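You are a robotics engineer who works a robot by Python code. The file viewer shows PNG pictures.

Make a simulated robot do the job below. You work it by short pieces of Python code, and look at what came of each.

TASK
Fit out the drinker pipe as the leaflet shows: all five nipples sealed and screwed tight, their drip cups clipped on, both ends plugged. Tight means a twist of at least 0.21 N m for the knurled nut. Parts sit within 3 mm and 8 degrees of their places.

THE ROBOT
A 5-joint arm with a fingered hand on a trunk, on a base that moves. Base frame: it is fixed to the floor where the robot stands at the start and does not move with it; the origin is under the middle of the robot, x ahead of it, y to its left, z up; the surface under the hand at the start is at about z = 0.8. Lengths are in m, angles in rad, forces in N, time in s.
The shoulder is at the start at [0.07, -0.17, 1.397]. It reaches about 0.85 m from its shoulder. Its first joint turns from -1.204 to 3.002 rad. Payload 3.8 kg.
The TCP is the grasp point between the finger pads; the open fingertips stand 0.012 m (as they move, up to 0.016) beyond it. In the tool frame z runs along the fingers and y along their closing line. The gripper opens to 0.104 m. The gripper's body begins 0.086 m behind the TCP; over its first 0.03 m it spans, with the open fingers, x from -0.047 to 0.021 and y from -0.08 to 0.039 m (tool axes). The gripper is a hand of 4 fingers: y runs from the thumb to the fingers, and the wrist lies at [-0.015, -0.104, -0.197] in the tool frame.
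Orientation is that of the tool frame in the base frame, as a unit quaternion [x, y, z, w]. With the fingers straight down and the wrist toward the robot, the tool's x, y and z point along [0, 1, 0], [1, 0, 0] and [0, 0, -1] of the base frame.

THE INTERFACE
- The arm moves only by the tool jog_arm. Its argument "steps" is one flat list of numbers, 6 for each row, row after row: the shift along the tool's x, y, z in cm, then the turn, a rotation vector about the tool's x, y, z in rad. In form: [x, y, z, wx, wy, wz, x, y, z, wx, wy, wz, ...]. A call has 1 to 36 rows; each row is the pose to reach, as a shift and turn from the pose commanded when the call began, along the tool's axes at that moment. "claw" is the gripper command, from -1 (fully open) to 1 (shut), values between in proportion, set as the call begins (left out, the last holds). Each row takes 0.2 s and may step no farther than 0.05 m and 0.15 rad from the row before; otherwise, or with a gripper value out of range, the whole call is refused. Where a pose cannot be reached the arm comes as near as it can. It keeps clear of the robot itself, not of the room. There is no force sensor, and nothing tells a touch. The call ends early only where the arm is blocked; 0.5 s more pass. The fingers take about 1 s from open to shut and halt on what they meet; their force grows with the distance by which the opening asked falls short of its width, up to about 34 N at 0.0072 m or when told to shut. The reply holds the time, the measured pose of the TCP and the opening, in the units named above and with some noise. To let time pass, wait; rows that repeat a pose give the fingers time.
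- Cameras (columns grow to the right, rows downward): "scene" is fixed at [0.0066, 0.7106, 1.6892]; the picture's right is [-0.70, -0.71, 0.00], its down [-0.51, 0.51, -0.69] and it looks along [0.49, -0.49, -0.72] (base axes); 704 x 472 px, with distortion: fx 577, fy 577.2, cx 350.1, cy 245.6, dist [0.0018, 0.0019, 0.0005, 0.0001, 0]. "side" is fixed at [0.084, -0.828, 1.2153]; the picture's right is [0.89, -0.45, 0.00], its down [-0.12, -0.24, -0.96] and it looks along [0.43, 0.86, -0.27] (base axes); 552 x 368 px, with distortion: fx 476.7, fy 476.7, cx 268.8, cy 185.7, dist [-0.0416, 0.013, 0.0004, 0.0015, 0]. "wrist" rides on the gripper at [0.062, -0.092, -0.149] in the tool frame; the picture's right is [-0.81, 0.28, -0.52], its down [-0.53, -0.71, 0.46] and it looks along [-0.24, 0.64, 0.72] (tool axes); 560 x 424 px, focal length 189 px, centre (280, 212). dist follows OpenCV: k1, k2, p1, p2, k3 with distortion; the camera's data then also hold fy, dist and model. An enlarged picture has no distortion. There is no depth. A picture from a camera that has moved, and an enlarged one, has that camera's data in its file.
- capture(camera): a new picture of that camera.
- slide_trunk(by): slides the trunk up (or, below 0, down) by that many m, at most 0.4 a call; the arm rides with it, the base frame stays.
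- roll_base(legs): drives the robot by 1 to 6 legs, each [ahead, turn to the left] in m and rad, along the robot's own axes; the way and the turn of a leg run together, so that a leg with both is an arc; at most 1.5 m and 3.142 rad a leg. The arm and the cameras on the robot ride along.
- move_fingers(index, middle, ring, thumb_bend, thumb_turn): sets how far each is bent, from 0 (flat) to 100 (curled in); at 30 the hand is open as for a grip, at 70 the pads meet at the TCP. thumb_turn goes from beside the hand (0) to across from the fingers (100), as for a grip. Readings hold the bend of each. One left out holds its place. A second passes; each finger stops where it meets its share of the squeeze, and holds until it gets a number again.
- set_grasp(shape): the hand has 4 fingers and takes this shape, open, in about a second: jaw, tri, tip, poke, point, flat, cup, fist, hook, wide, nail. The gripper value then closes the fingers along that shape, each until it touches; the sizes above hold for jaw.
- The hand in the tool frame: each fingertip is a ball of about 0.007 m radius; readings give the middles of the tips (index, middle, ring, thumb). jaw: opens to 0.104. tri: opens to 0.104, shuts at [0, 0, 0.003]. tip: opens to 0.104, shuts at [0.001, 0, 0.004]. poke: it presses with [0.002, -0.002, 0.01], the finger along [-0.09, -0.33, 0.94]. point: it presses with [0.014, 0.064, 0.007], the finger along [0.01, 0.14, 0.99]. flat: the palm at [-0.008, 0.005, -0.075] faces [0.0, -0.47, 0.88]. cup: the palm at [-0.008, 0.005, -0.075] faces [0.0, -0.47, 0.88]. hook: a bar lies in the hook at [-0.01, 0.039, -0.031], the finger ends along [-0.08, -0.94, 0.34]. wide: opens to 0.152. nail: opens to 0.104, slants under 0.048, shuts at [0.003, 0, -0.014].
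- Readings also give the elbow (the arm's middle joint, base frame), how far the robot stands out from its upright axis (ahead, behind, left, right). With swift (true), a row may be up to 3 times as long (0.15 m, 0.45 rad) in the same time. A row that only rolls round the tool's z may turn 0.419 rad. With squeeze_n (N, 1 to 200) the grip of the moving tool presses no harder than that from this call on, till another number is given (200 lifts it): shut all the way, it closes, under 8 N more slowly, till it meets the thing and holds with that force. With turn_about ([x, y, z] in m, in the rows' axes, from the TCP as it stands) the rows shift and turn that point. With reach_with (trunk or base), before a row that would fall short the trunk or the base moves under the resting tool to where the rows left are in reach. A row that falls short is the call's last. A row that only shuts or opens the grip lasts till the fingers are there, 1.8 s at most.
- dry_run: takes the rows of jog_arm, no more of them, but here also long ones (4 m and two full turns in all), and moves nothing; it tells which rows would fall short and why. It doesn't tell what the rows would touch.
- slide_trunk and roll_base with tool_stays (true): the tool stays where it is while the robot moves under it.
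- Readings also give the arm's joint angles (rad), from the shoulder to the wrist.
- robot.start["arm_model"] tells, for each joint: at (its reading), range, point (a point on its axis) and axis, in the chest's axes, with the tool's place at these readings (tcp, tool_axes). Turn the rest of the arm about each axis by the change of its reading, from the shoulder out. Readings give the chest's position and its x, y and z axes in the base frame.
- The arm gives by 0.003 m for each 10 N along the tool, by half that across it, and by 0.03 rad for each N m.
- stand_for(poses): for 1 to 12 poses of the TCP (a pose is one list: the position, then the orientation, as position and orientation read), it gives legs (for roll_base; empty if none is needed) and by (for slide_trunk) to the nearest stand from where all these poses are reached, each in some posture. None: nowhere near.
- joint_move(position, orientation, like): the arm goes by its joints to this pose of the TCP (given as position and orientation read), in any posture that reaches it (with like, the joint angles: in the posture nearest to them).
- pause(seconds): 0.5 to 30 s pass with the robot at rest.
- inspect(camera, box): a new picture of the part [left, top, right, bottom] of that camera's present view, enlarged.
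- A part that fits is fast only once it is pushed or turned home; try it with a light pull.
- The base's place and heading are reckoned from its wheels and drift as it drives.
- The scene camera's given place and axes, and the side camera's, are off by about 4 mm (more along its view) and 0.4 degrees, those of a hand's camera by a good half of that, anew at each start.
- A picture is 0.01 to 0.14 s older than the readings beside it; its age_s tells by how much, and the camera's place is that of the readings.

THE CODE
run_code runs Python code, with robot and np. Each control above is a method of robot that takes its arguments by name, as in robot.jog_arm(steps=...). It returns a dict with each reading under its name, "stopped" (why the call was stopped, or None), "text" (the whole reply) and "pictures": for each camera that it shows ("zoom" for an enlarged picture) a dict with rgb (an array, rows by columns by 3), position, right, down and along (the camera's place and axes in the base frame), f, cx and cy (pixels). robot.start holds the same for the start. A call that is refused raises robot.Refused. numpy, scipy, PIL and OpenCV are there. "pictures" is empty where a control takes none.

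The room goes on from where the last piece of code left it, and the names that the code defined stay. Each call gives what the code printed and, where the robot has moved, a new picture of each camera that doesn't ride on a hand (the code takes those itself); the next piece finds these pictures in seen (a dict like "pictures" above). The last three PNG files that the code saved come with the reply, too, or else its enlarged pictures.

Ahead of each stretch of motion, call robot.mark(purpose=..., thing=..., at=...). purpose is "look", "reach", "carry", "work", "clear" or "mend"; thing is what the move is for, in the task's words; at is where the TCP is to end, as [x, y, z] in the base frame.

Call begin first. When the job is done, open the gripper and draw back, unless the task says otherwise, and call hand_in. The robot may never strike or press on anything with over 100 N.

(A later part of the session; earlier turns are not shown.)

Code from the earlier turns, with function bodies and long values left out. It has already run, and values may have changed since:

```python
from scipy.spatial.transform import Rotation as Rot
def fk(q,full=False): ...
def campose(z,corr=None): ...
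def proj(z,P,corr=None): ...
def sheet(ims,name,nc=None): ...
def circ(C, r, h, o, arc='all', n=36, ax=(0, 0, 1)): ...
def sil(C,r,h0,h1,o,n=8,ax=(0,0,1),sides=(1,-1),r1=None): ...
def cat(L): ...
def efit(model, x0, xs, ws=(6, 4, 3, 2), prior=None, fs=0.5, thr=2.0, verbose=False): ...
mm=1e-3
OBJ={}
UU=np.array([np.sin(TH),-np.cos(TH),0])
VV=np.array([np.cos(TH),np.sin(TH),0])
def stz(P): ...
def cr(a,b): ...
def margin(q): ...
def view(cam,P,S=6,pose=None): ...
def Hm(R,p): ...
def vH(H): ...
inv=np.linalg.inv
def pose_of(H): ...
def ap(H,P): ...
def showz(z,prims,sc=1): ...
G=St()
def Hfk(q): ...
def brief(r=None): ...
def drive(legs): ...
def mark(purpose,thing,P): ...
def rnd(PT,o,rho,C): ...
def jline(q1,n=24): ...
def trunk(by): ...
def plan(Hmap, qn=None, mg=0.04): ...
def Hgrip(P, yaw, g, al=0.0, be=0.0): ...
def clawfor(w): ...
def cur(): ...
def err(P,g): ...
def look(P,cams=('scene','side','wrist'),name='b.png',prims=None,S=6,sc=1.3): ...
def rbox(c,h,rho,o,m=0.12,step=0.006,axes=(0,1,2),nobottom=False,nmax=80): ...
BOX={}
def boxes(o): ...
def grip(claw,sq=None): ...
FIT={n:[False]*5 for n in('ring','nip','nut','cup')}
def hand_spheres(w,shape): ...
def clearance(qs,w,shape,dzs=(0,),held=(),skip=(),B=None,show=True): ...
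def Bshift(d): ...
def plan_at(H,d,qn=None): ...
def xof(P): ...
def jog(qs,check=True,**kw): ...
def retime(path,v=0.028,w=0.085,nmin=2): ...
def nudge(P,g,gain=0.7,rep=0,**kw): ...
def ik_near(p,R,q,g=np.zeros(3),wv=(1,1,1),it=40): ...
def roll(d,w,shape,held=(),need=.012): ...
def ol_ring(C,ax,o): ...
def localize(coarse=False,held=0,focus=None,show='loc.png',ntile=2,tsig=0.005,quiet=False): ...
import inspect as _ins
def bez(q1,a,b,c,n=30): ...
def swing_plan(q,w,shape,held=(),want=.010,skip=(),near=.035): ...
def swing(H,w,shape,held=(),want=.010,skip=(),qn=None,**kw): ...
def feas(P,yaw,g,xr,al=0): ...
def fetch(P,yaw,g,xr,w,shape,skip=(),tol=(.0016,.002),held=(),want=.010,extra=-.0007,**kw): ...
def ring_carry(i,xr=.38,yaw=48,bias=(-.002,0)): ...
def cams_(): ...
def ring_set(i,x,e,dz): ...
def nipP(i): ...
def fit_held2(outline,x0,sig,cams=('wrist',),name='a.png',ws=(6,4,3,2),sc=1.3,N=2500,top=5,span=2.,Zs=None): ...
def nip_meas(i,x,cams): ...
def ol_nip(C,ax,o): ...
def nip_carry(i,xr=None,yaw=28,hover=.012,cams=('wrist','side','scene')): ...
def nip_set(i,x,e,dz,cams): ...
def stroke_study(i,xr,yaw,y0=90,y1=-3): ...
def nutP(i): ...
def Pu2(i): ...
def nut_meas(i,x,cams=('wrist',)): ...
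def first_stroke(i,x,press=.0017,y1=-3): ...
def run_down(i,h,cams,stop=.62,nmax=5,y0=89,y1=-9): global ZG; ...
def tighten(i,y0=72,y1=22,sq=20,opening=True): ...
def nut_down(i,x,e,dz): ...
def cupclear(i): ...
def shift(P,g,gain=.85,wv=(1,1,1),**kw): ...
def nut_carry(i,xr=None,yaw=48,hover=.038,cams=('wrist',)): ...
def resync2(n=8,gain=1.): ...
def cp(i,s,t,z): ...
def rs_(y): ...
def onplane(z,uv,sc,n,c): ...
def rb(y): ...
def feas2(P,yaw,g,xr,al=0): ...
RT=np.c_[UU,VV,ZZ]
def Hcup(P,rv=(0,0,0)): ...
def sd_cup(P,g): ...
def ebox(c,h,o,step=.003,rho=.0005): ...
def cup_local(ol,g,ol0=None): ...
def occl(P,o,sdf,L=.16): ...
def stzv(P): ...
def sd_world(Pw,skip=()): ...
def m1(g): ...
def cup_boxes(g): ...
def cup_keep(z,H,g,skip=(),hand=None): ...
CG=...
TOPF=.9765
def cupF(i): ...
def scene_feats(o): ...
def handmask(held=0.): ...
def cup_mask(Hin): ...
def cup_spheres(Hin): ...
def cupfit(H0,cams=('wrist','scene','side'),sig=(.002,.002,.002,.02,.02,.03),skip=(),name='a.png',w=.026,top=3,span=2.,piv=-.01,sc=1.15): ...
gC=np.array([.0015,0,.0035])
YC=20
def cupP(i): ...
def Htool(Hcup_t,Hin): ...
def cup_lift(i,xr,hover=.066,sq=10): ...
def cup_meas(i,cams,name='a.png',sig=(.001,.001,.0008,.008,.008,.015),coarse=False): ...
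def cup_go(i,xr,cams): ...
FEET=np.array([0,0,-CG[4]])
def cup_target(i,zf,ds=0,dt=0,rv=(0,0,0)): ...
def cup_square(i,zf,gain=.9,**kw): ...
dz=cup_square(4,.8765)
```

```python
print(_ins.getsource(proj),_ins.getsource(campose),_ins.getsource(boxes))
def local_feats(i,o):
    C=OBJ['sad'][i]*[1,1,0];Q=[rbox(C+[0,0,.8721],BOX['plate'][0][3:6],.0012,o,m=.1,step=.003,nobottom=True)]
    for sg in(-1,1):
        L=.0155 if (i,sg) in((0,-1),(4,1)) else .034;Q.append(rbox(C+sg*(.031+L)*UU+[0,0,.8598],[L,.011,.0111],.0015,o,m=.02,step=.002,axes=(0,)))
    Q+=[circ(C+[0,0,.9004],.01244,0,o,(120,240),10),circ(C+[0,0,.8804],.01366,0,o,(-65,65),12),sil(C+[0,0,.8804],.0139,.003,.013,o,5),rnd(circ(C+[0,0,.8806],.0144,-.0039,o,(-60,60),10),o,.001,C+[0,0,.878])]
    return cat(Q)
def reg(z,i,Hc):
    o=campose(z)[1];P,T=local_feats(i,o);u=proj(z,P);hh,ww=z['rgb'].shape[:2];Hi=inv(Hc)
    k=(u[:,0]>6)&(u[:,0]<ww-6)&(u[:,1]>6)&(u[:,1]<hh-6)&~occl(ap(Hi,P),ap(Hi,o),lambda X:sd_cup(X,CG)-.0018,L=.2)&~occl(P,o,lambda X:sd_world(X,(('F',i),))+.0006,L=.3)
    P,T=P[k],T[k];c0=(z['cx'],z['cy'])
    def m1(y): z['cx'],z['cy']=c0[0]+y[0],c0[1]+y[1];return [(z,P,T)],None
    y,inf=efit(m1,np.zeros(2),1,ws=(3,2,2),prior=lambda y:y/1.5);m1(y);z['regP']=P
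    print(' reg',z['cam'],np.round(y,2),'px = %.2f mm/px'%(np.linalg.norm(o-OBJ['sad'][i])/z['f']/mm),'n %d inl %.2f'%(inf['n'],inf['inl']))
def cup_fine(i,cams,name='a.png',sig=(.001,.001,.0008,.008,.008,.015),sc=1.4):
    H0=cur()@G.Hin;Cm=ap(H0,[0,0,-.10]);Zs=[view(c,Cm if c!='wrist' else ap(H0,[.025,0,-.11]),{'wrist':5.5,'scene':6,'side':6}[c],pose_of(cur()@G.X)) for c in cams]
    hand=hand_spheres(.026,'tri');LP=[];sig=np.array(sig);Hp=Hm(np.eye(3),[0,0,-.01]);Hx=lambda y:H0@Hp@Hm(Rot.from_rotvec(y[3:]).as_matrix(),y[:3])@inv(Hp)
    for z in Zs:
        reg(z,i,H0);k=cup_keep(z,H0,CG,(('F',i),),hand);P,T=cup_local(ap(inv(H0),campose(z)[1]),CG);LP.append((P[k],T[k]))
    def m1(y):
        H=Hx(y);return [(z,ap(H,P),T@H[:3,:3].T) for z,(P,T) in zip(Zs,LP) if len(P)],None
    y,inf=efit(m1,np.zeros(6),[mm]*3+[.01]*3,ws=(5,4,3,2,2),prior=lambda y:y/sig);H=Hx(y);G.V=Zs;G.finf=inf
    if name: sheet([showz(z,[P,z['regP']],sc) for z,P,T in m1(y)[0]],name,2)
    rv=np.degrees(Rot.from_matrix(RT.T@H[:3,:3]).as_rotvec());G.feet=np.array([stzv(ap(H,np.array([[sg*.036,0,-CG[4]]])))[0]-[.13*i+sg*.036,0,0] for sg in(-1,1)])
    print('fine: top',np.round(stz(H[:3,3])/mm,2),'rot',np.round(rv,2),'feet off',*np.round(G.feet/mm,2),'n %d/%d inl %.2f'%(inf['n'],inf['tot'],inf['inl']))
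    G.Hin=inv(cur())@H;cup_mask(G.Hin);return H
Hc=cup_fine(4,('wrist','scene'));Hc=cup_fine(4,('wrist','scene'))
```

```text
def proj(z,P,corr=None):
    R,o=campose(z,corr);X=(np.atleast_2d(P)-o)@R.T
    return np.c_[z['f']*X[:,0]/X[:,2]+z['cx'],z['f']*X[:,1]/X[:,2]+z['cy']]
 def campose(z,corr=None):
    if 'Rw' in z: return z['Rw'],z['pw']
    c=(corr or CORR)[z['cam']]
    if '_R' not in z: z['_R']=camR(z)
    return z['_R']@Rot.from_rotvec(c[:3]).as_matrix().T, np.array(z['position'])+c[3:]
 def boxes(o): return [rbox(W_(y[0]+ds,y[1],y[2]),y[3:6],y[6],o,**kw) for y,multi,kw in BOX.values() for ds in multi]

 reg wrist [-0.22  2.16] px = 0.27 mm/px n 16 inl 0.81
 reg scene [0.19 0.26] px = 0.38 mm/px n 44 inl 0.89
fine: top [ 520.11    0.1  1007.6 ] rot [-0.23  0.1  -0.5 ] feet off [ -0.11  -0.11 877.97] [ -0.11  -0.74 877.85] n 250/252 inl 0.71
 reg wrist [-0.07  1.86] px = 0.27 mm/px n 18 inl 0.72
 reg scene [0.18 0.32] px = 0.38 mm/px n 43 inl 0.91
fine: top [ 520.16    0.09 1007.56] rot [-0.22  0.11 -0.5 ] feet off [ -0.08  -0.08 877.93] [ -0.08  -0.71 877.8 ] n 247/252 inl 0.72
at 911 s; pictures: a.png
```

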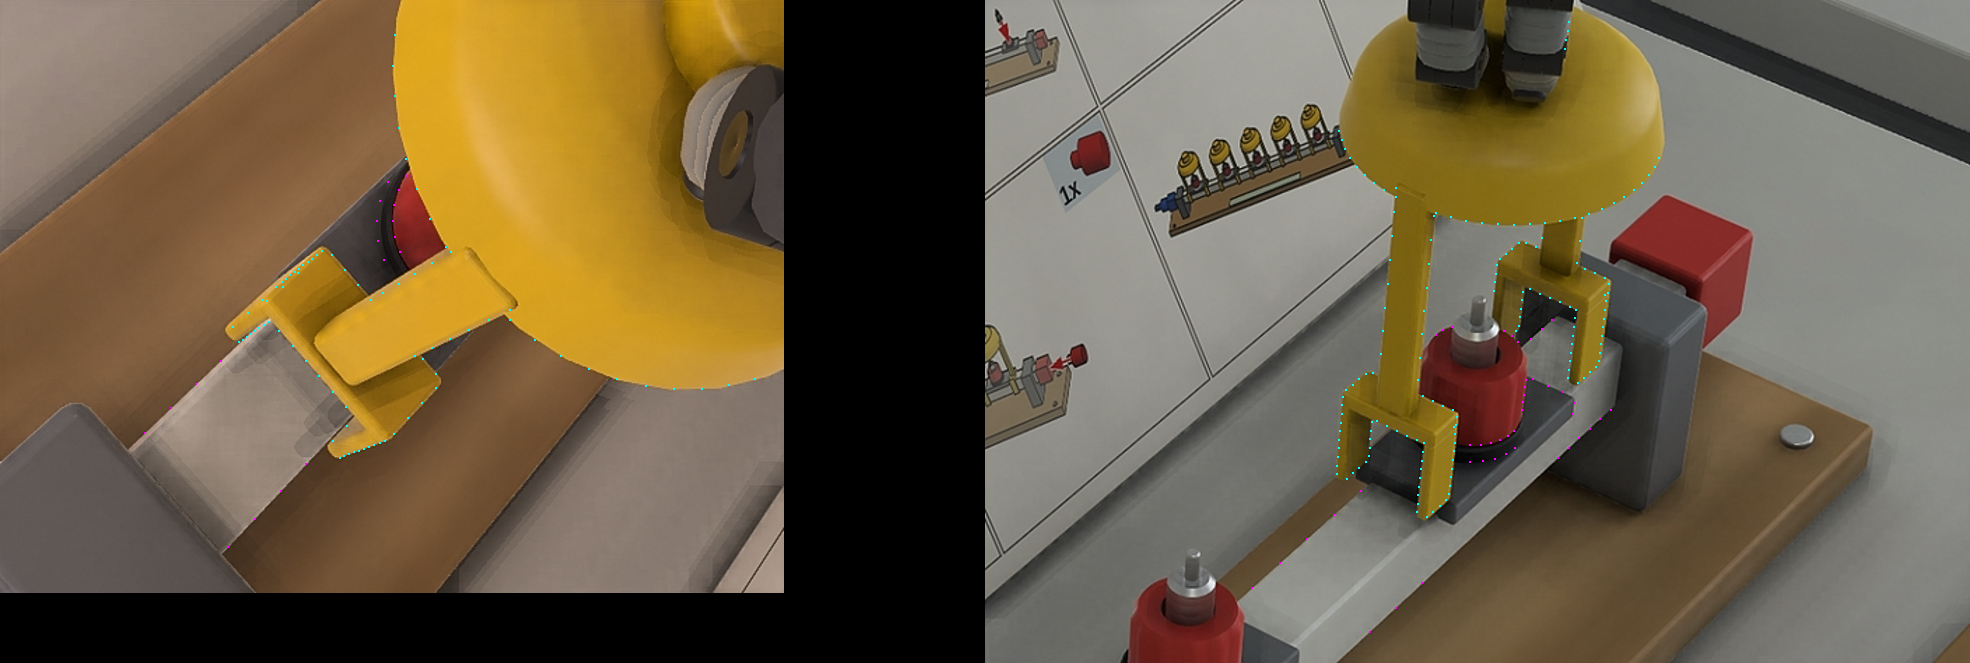

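```python
def cup_move(i,zf,gain=.8,dt=0,n=1,**kw):
    Hn=cur()@G.Hin;Ht=cup_target(i,zf,dt=dt);Pn=ap(Hn,FEET);Pt=ap(Ht,FEET)
    rv=Rot.from_matrix(Ht[:3,:3]@Hn[:3,:3].T).as_rotvec();R=Rot.from_rotvec(gain*rv).as_matrix()@cur()[:3,:3];P=Pn+(Pt-Pn)*[gain,gain,1]
    g=ap(G.Hin,FEET);Bi=inv(G.B);q=G.q;path=[]
    for f in np.linspace(0,1,n+1)[1:]:
        q,er,ep=ik_near(ap(Bi,Pn+(P-Pn)*[1,1,f]),Bi[:3,:3]@R,q,g,(10,1,30));assert ep<2e-4;path.append(q)
    Hp=G.B@Hfk(q)@G.Hin;print('dq',np.round(q-G.q,4),'pred rot',np.round(np.degrees(Rot.from_matrix(RT.T@Hp[:3,:3]).as_rotvec()),2))
    jog(path,**kw)
cup_move(4,.8724,n=2);localize(focus=OBJ['sad'][4],ntile=3,show=None);Hc=cup_fine(4,('wrist','scene'))
```

```text
dq [ 0.0006 -0.0114  0.0348 -0.0569 -0.0366] pred rot [ 1.6   0.65 -0.12]
loc: tcp stz [ 0.5219 -0.002   0.9988] vs pred mm [ 0.85  0.51 -1.04] dyaw -4.0 tilt [ 7.9 -1.3] n 1188 inl 0.83 med 0.33
 reg wrist [-0.07  1.98] px = 0.27 mm/px n 15 inl 0.73
 reg scene [0.11 0.28] px = 0.38 mm/px n 43 inl 0.88
fine: top [ 522.47   -3.19 1001.58] rot [ 1.67  0.88 -0.55] feet off [  0.5    0.92 872.52] [  0.49   0.25 871.4 ] n 237/242 inl 0.70
at 911 s; pictures: scene, side, a.png
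```

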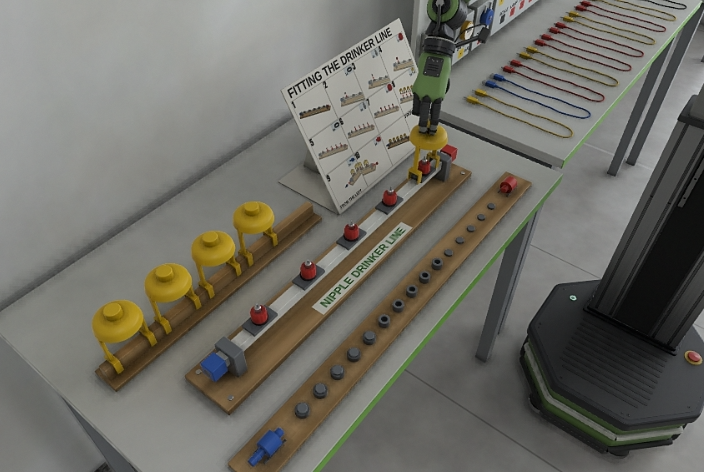

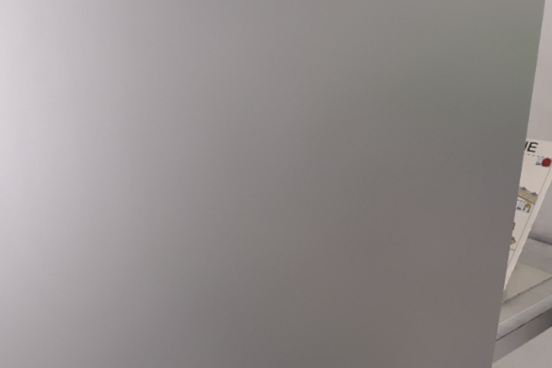

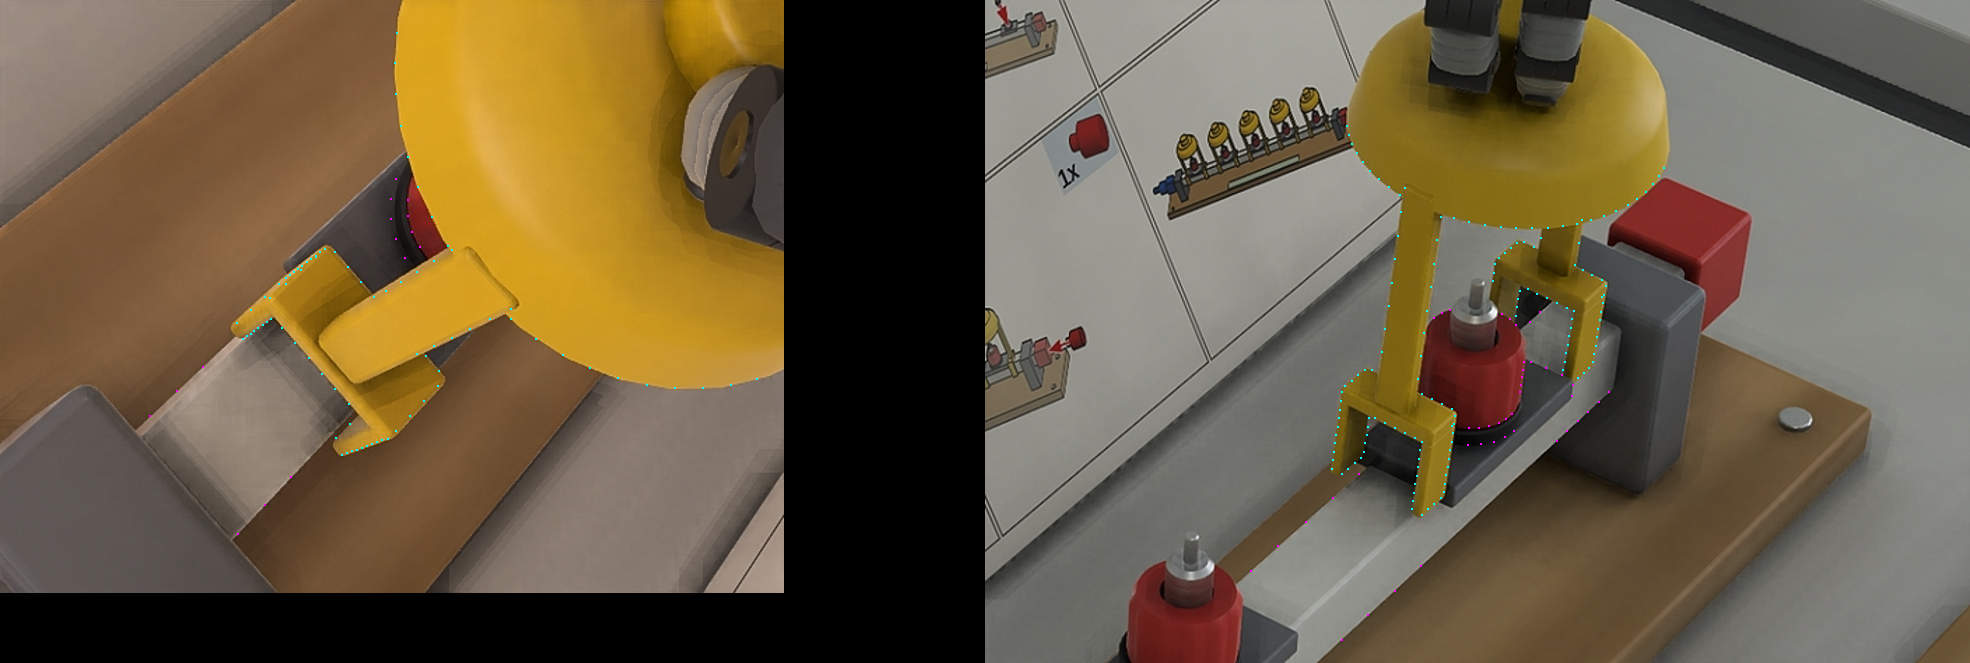

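```python
def ik_w(p,R,q,g,Wm,it=60):
    q=np.array(q[:5],float)
    for _ in range(it):
        pp,RR,pts,axs=fk(q,True);pg=pp+RR@g;er=Rot.from_matrix(R@RR.T).as_rotvec();J=np.zeros((6,5))
        for i in range(5): J[:3,i]=1000*cr(axs[i],pg-pts[i]);J[3:,i]=Wm@axs[i]
        e=np.r_[1000*(p-pg),Wm@er];dq=np.linalg.solve(J.T@J+1e-8*np.eye(5),J.T@e);q+=dq*min(1,0.2/np.abs(dq).max())
        if np.abs(dq).max()<1e-6: break
    return q,np.linalg.norm(p-pg)
def cup_q(Pf,q,rv=(0,0,0),w=(1,30,30)):
    # feet centre to Pf; the lean about the pipe's axis is left free
    Bi=inv(G.B);R=Bi[:3,:3]@Hcup([0,0,0],rv)[:3,:3]@G.Hin[:3,:3].T;Wm=np.diag(w)@(Bi[:3,:3]@RT).T
    q,ep=ik_w(ap(Bi,Pf),R,q,ap(G.Hin,FEET),Wm);assert ep<2e-4 and margin(q)>.03;return q
def cup_rot(q): return np.round(np.degrees(Rot.from_matrix(RT.T@(G.B@Hfk(q)@G.Hin)[:3,:3]).as_rotvec()),2)
def FP(i,zf,ds=0,dt=0): return OBJ['sad'][i]*[1,1,0]+[0,0,zf]+ds*UU+dt*VV
for zf in(.8724,.875,.878,.885,.895): print(zf,cup_rot(cup_q(FP(4,zf),G.q)),cup_rot(cup_q(FP(4,zf),G.q,w=(1,2,30))))
q=cup_q(FP(4,.8724,.0001,.0001),G.q,rv=np.radians([1.6,.6,.1]),w=(1,10,30));print(np.round(q-G.q,4),cup_rot(q))
jog([q]);localize(focus=OBJ['sad'][4],ntile=3,show=None);Hc=cup_fine(4,('wrist','scene'))
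```

```text
0.8724 [ 2.7  0.  -0. ] [ 2.15  0.55 -0.  ]
0.875 [ 1.57  0.   -0.  ] [ 1.29  0.3  -0.  ]
0.878 [ 0.4  0.  -0. ] [ 0.34  0.07 -0.  ]
0.885 [-1.91 -0.    0.  ] [-1.68 -0.31  0.  ]
0.895 [-4.62 -0.    0.  ] [-4.19 -0.66  0.  ]
[-0.0056  0.0114  0.006  -0.0056 -0.0022] [2.11 0.6  0.1 ]
loc: tcp stz [ 0.5207 -0.0033  1.    ] vs pred mm [-0.2   0.1   0.77] dyaw 6.6 tilt [ 8.5 -1.1] n 1165 inl 0.83 med 0.33
 reg wrist [-0.02  1.73] px = 0.27 mm/px n 18 inl 0.72
 reg scene [0.31 0.08] px = 0.38 mm/px n 43 inl 0.93
fine: top [ 521.18   -4.73 1002.36] rot [2.02 0.32 0.29] feet off [  0.44  -0.35 872.95] [  0.44   0.02 872.55] n 230/242 inl 0.71
at 912 s; pictures: scene, side, a.png
```

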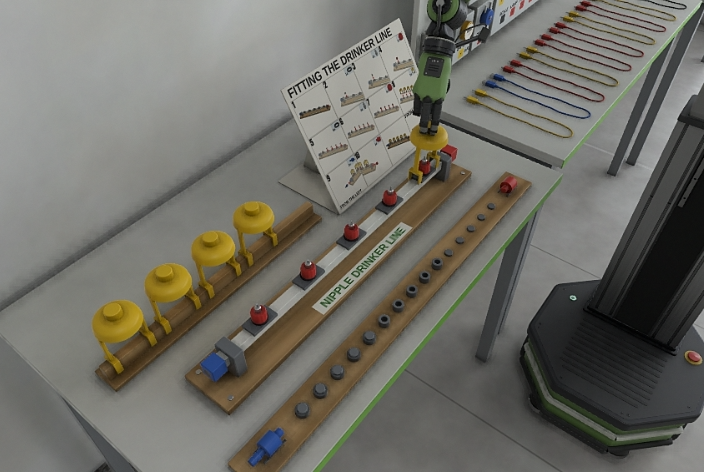

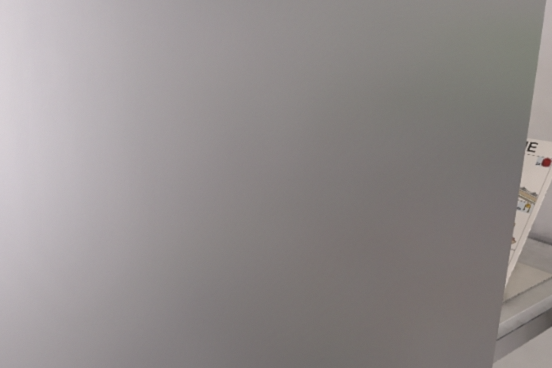

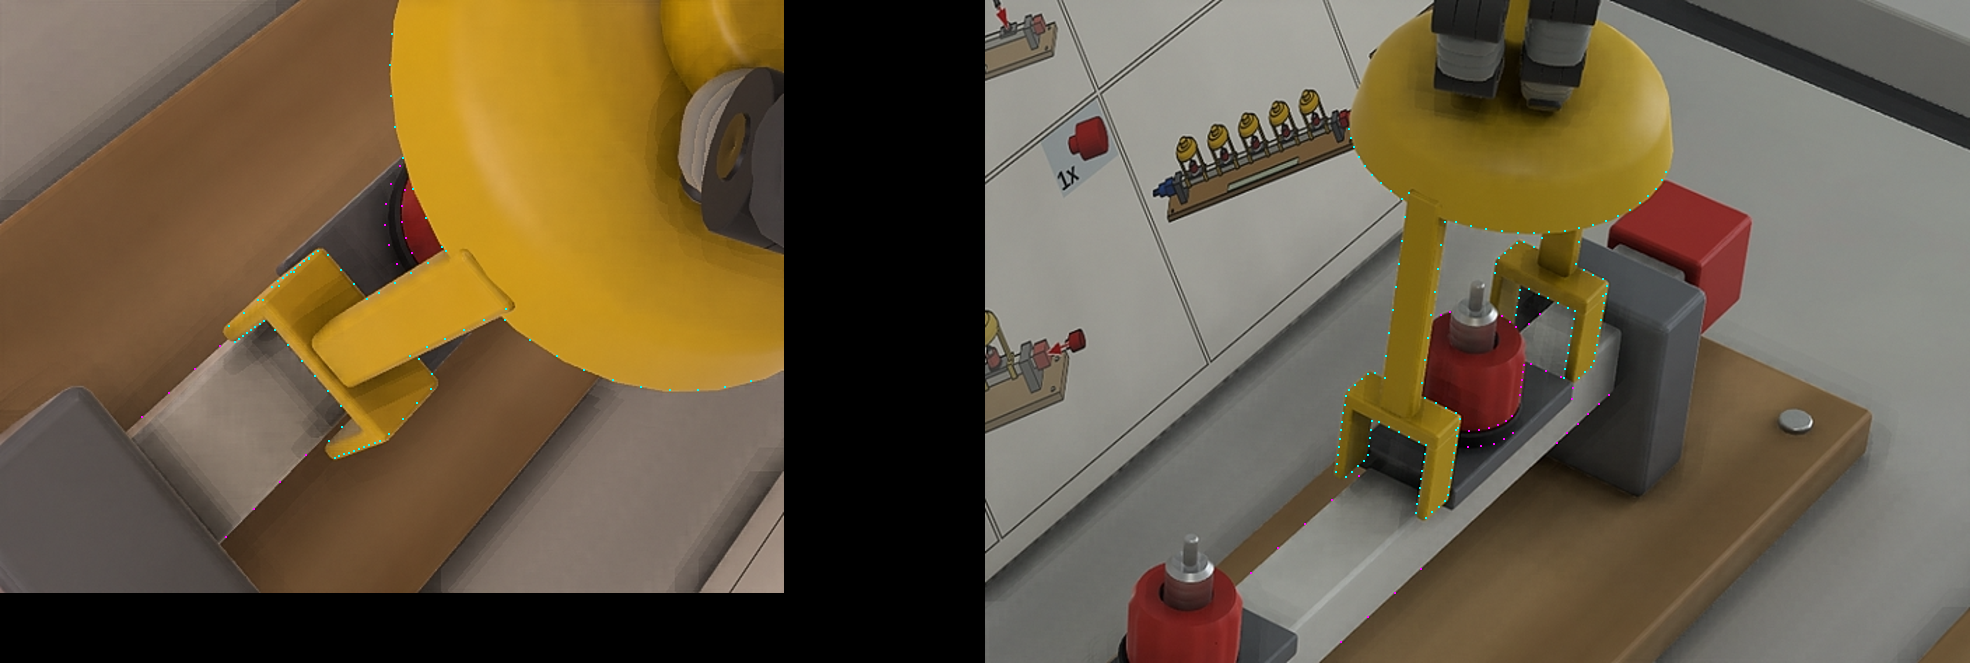

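```python
trunk(-.012);brief();localize(focus=OBJ['sad'][4],ntile=3,show=None)
Hin0=G.Hin.copy();Hc=cupfit(cur()@G.Hin,('wrist','scene'),sig=(.001,.001,.002,.015,.015,.015),name=None);G.Hin=inv(cur())@Hc;Hc=cup_fine(4,('wrist','scene'));print(np.round(vH(inv(Hin0)@G.Hin)*1e3,1))
```

```text
t 912.6 dq [ 0.004  0.001 -0.005  0.012  0.001] dpose(tool) mm [ 0.8  2.3 -3. ] mrad [-5.7  6.3 -2.5] chest [0.1541, -0.5524, 1.4179] cz 1.4199 w 0.0221 bend [63.0, 63.0, 100.0, 61.0, 100.0]
loc: tcp stz [ 0.5207 -0.0029  0.9863] vs pred mm [ 0.01  0.47 -1.61] dyaw -0.5 tilt [10.1  0.1] n 1168 inl 0.83 med 0.33
cup top [521.6  -4.1 989.3] rot s,t,z deg [1.89 0.36 0.26] feet [484.77   0.02 859.9 ] [556.76   0.35 859.45] n 231/232 inl 0.71
 reg wrist [1.85 0.03] px = 0.26 mm/px n 10 inl 1.00
 reg scene [0.07 0.32] px = 0.38 mm/px n 46 inl 0.89
fine: top [521.75  -4.23 989.15] rot [2.06 0.34 0.39] feet off [  0.96   0.17 859.75] [  0.96   0.68 859.33] n 215/219 inl 0.78
[2.3 1.5 2.3 0.6 0.  0.4]
at 913 s; pictures: scene, side, a.png
```

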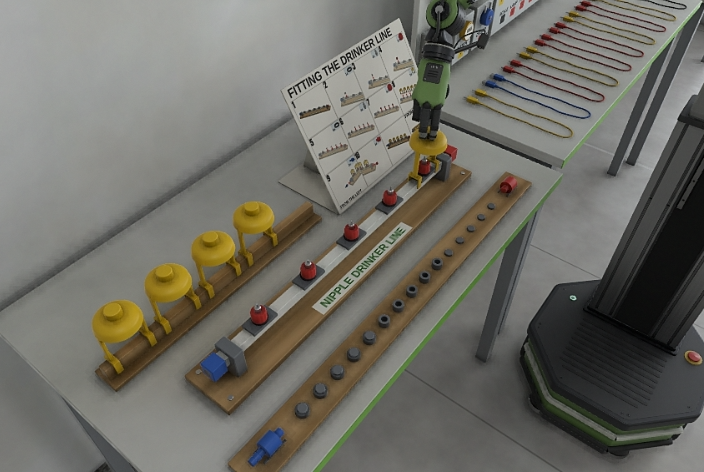

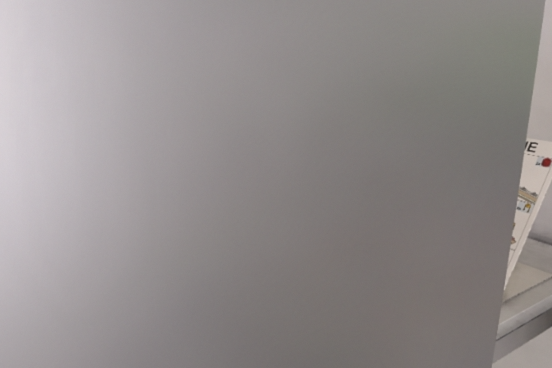

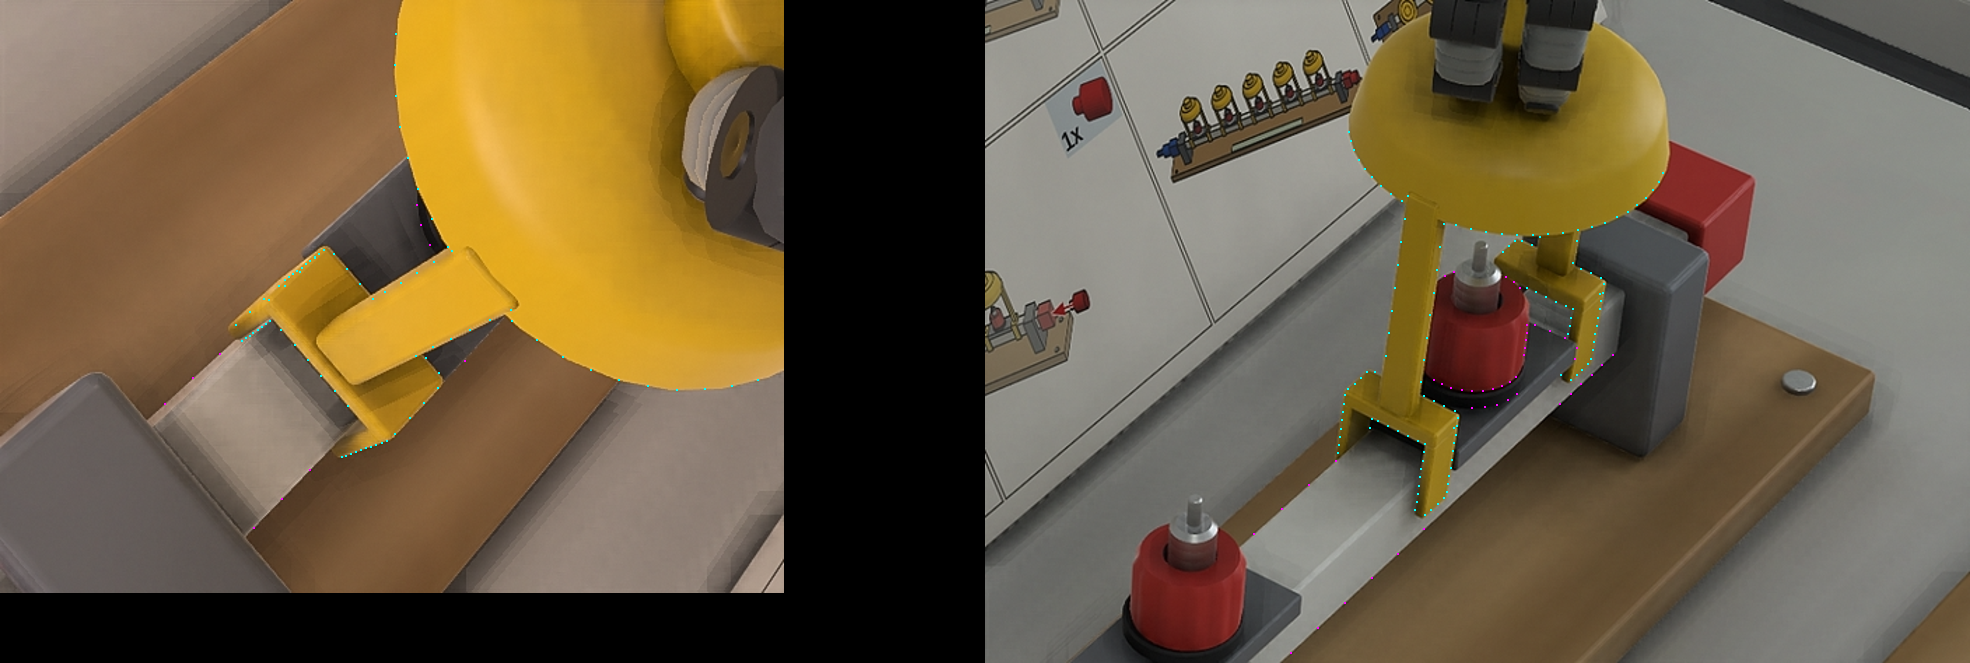

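```python
def cup_state(i,cams):
    localize(focus=OBJ['sad'][i],ntile=3,show=None);Hin0=G.Hin.copy()
    Hc=cupfit(cur()@G.Hin,cams,sig=(.001,.001,.002,.012,.012,.012),name=None,skip=(('F',i),));G.Hin=inv(cur())@Hc;Hc=cup_fine(i,cams);print('moved in hand (mrad, mm)',np.round(vH(inv(Hin0)@G.Hin)*1e3,1));return Hc
ZF=TOPF-CG[4]
dz=cup_square(4,ZF,gain=.95);mark('work','drip cup 5',cur()[:3,3]+[0,0,dz]);trunk(dz-.002);brief()
Hc=cup_state(4,('wrist','scene'))
```

```text
dq [ 0.0031  0.0074 -0.037   0.0612  0.0336] arm moves z by 5.8 trunk -0.0186
t 914.3 dq [ 0.003 -0.001 -0.001  0.001  0.001] dpose(tool) mm [-0.1 -0.2 -0.2] mrad [-3.5  0.9  0.8] chest [0.1518, -0.5519, 1.4008] cz 1.3994 w 0.0225 bend [64.0, 63.0, 100.0, 61.0, 100.0]
loc: tcp stz [0.5191 0.0006 0.9737] vs pred mm [ 0.08 -0.49  2.1 ] dyaw -2.7 tilt [ 5.2 -2. ] n 1263 inl 0.83 med 0.33
cup top [520.4   0.3 976.3] rot s,t,z deg [-0.17  0.17  0.29] feet [484.01  -0.31 846.72] [556.01   0.06 846.51] n 215/220 inl 0.72
 reg wrist [0.19 1.59] px = 0.24 mm/px n 9 inl 1.00
 reg scene [0.16 0.27] px = 0.38 mm/px n 47 inl 0.79
fine: top [520.28  -0.03 976.44] rot [-0.02  0.19  0.28] feet off [ -0.14  -0.25 846.87] [ -0.15   0.11 846.63] n 191/201 inl 0.79
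moved in hand (mrad, mm) [-7.2  1.6  7.3  0.1  0.7 -0.2]
at 914 s; pictures: scene, side, a.png
```

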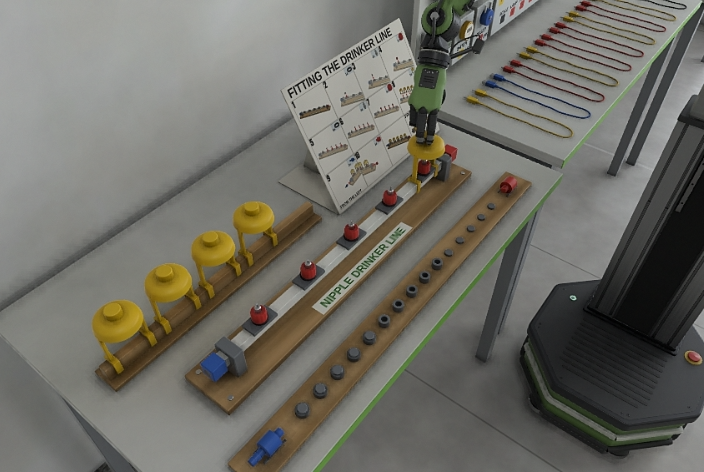

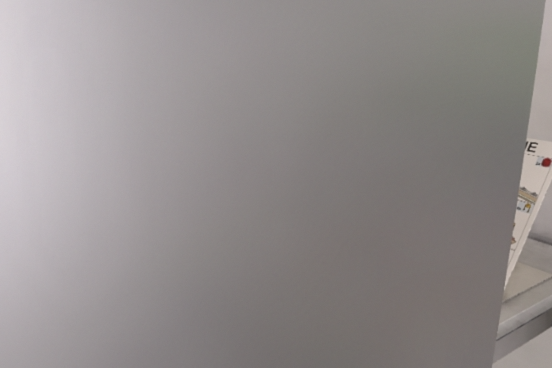

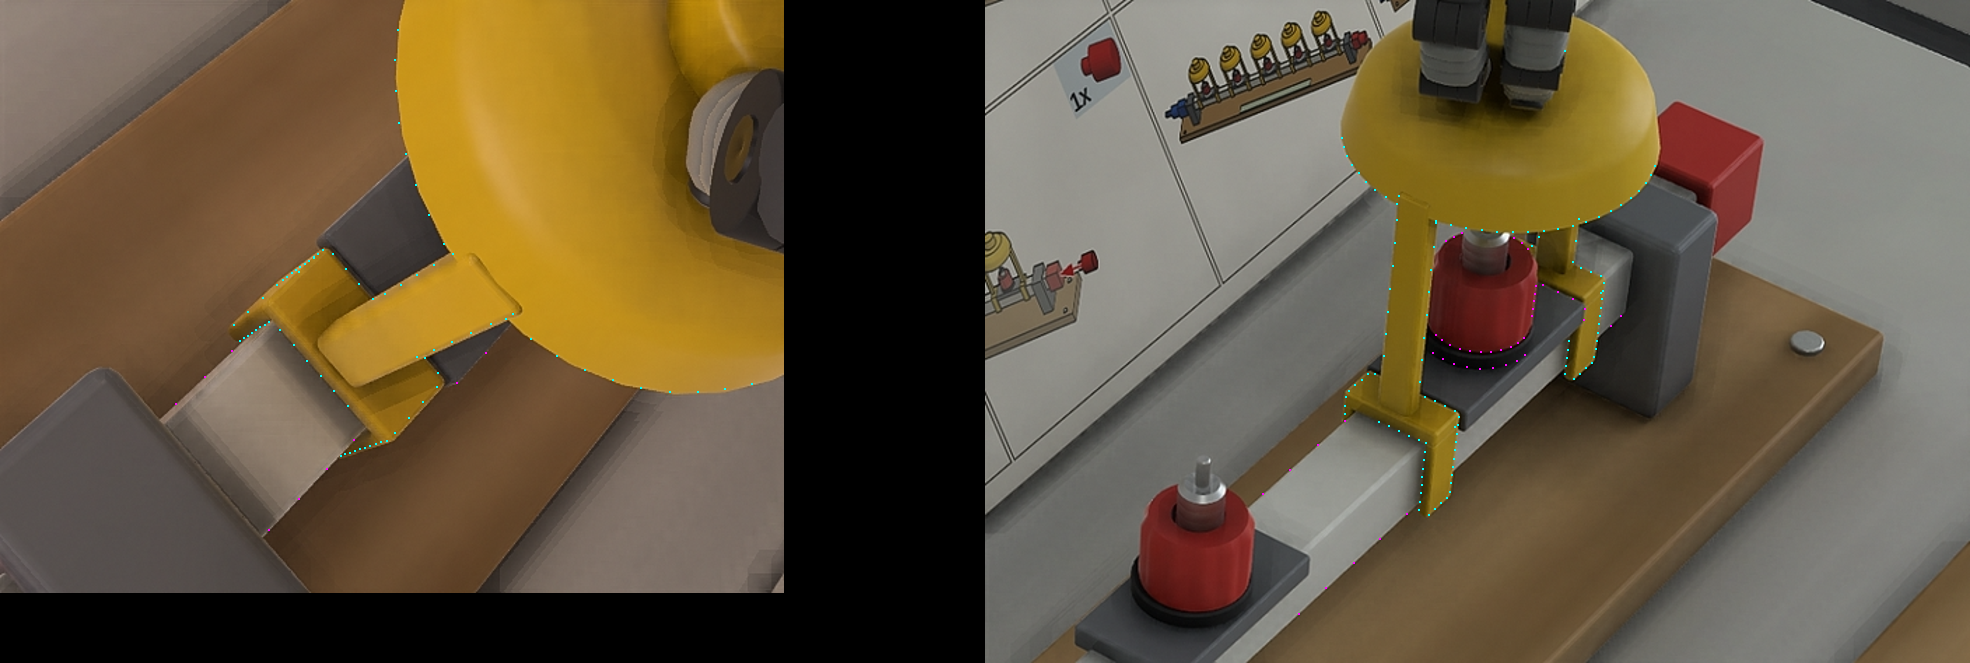

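```python
z0=cur()[2,3];trunk(-.006);brief();Hc=cup_state(4,('wrist','scene'));print('tcp went',(cur()[2,3]-z0)/mm,G.last['fingertips'])
```

```text
t 914.9 dq [ 0.001  0.016 -0.008  0.008  0.015] dpose(tool) mm [-2.8  4.4 -4.1] mrad [ 3.9 -0.3 -1.7] chest [0.1502, -0.5581, 1.3938] cz 1.3934 w 0.0225 bend [64.0, 64.0, 100.0, 60.0, 100.0]
loc: tcp stz [0.5189 0.0006 0.9733] vs pred mm [-0.26  0.06  5.54] dyaw 1.3 tilt [ 0.8 -0.6] n 1255 inl 0.83 med 0.33
cup top [520.5   0.4 976.2] rot s,t,z deg [-0.22  0.22  0.29] feet [484.    -0.3  846.66] [556.     0.06 846.38] n 204/211 inl 0.72
 reg wrist [0.29 1.67] px = 0.24 mm/px n 9 inl 1.00
 reg scene [0.16 0.26] px = 0.38 mm/px n 46 inl 0.80
fine: top [520.37   0.   976.36] rot [-0.03  0.22  0.26] feet off [ -0.13  -0.23 846.81] [ -0.13   0.1  846.53] n 191/202 inl 0.76
moved in hand (mrad, mm) [-4.5  2.6 -1.8  0.4 -0.   0.4]
tcp went -0.4565919488670467 [[0.0095, 0.0161, 0.0028], [-0.0095, 0.0145, 0.0041], [-0.0254, -0.0038, -0.0651], [-0.0001, -0.02, 0.0014]]
at 915 s; pictures: scene, side, a.png
```

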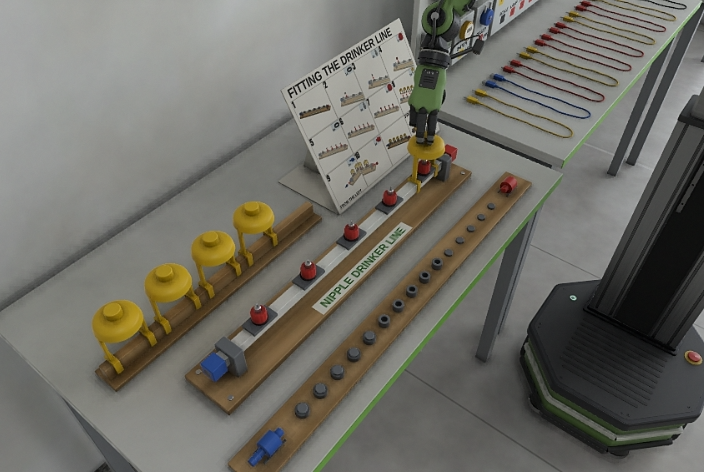

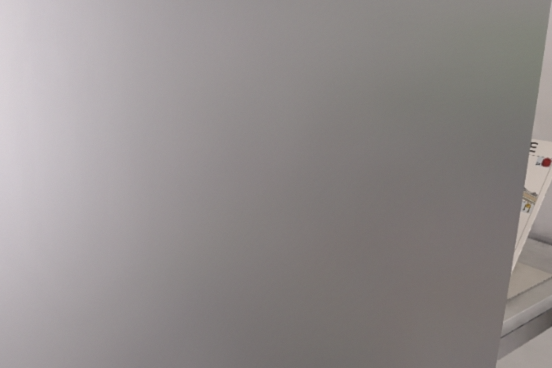

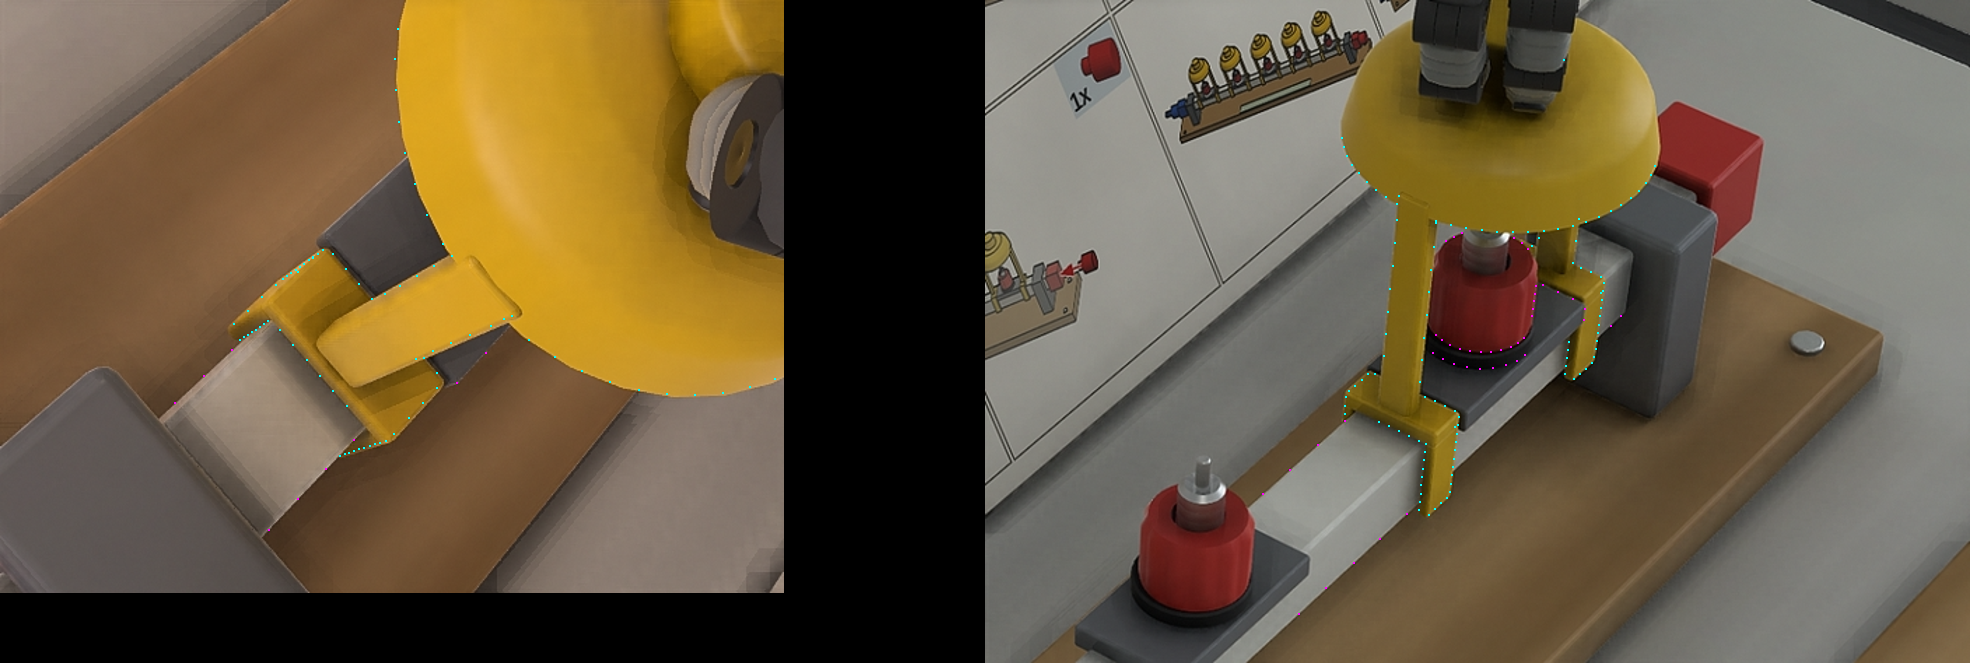

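```python
grip(1,4);z0=cur()[2,3];trunk(.011);brief();Hc=cup_state(4,('wrist','scene'));print('tcp went',(cur()[2,3]-z0)/mm,G.last['fingertips'])
```

```text
grip t 915.6 w 0.0239 bend [64.0, 64.0, 100.0, 59.0, 100.0] tips [[0.0087, 0.0148, 0.0035], [-0.0089, 0.015, 0.0031], [-0.0254, -0.0038, -0.0651], [-0.0002, -0.0211, 0.0018]]
t 916.5 dq [ 0.004 -0.003 -0.001  0.003 -0.003] dpose(tool) mm [-1.2  0.7 -0.5] mrad [-3.5  0.2 -2.4] chest [0.152, -0.5521, 1.4042] cz 1.4044 w 0.0233 bend [62.0, 63.0, 100.0, 60.0, 100.0]
loc: tcp stz [0.519  0.0007 0.9766] vs pred mm [ 0.14  0.08 -7.73] dyaw -0.4 tilt [ 7.  -2.7] n 1246 inl 0.84 med 0.33
cup top [520.5   0.2 976.3] rot s,t,z deg [-0.14  0.2   0.31] feet [484.    -0.31 846.74] [556.     0.08 846.48] n 217/222 inl 0.74
 reg wrist [0.23 1.59] px = 0.25 mm/px n 9 inl 1.00
 reg scene [0.14 0.28] px = 0.38 mm/px n 47 inl 0.79
fine: top [520.33   0.02 976.43] rot [-0.05  0.2   0.3 ] feet off [ -0.13  -0.27 846.87] [ -0.13   0.11 846.61] n 194/205 inl 0.78
moved in hand (mrad, mm) [ 5.6 -3.3  1.2 -0.2 -0.1 -3.2]
tcp went 3.265200560460313 [[0.0075, 0.0173, 0.0039], [-0.0093, 0.0161, 0.0029], [-0.0249, -0.0052, -0.0639], [0.0006, -0.0202, 0.003]]
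at 916 s; pictures: scene, side, a.png
```

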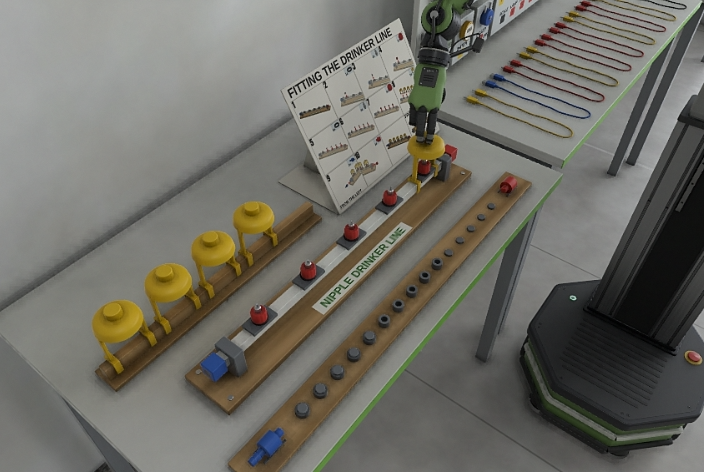

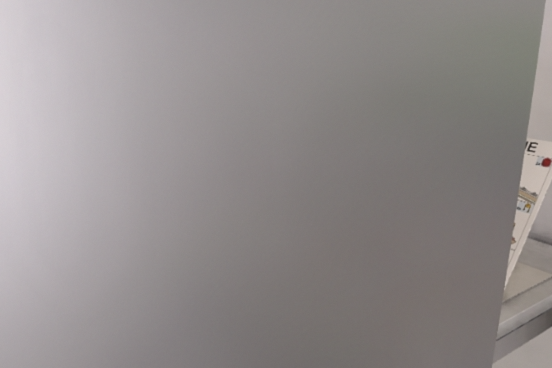

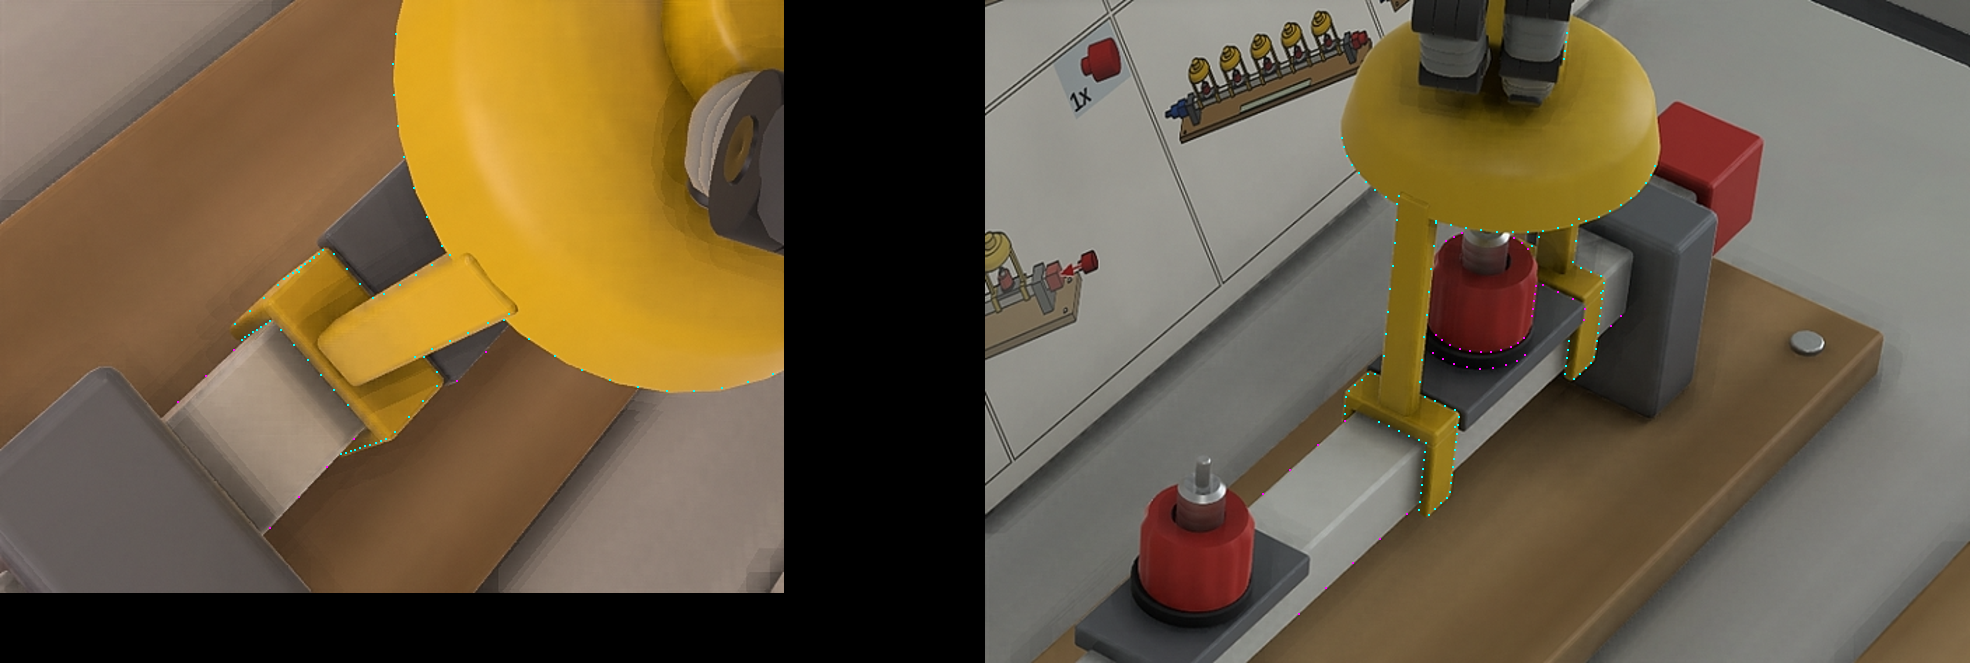

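```python
def cup_fetch(i,xr=.22,lift=.024):
    P=cupP(i);mark('reach','drip cup %d'%(i+1),P+[0,0,.004])
    roll(xof(P)-xr,.04,'tri',need=.006);localize(coarse=True,ntile=3,show=None,tsig=.004)
    q,dz=plan(Hgrip(P,YC,gC));print('dz',dz);assert dz<-.025
    qs,sl=swing_plan(q,.042,'tri',want=.012);assert sl>-.002
    jog(qs);localize(focus=P,ntile=3,show=None);e,dz=err(P,gC)
    if np.abs(e).max()>.0016: dz=nudge(P,gC,gain=.8)
    trunk(dz-.0003);localize(focus=P,ntile=3,show=None);brief();return err(P,gC)
def cup_leave(i,lift=.026):
    mark('clear','drip cup %d'%(i+1),cur()[:3,3]+[0,0,lift]);grip(clawfor(.040));FIT['cup'][i]=True;G.mpts=None;trunk(lift)
cup_leave(4,.028)
e,dz=cup_fetch(3)
look(cupP(3),('side','wrist'),name='b.png')
```

```text
grip t 918.0 w 0.0391 bend [55.0, 55.0, 95.0, 55.0, 100.0] tips [[0.0075, 0.0272, 0.0039], [-0.0087, 0.026, 0.0047], [-0.0247, -0.0077, -0.0554], [0.0, -0.028, 0.0035]]
base s,t,h [ 0.3829 -0.5341 91.1214] [0.0663, -0.0481, 1.733]
loc: tcp stz [ 0.0019 -0.0076  1.0053] vs pred mm [-1.66  6.02  0.79] dyaw -0.5 tilt [5.4 0.1] n 1013 inl 0.82 med 0.36
dz -0.0997005799202168
swing (0, 0, 1) rows 10 slack 59.2 clear 71.2 cupT3 start 79.1 max tilt 0.2
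loc: tcp stz [0.1549 0.1598 1.0442] vs pred mm [ 4.16 -1.51  0.78] dyaw -0.6 tilt [ 4.9 -6.2] n 1566 inl 0.83 med 0.34
target - grip: tool x,y mm [-2.83  3.37] dz mm -100.5
nudge dq [ 0.0016  0.0079 -0.0049  0.0048  0.008 ] z moves mm 3.6
loc: tcp stz [0.1509 0.1613 0.9438] vs pred mm [-0.67  0.32  0.39] dyaw -0.3 tilt [ 3.9 -6. ] n 1234 inl 0.82 med 0.34
t 926.9 dq [ 0.006 -0.004  0.     0.002 -0.002] dpose(tool) mm [-0.5 -0.1  0.4] mrad [-7.1 -0.6 -0.7] chest [0.067, -0.0461, 1.328] cz 1.3280 w 0.0389 bend [55.0, 55.0, 95.0, 55.0, 100.0]
target - grip: tool x,y mm [-0.03  0.16] dz mm -0.1
at 927 s; pictures: scene, side, b.png
```

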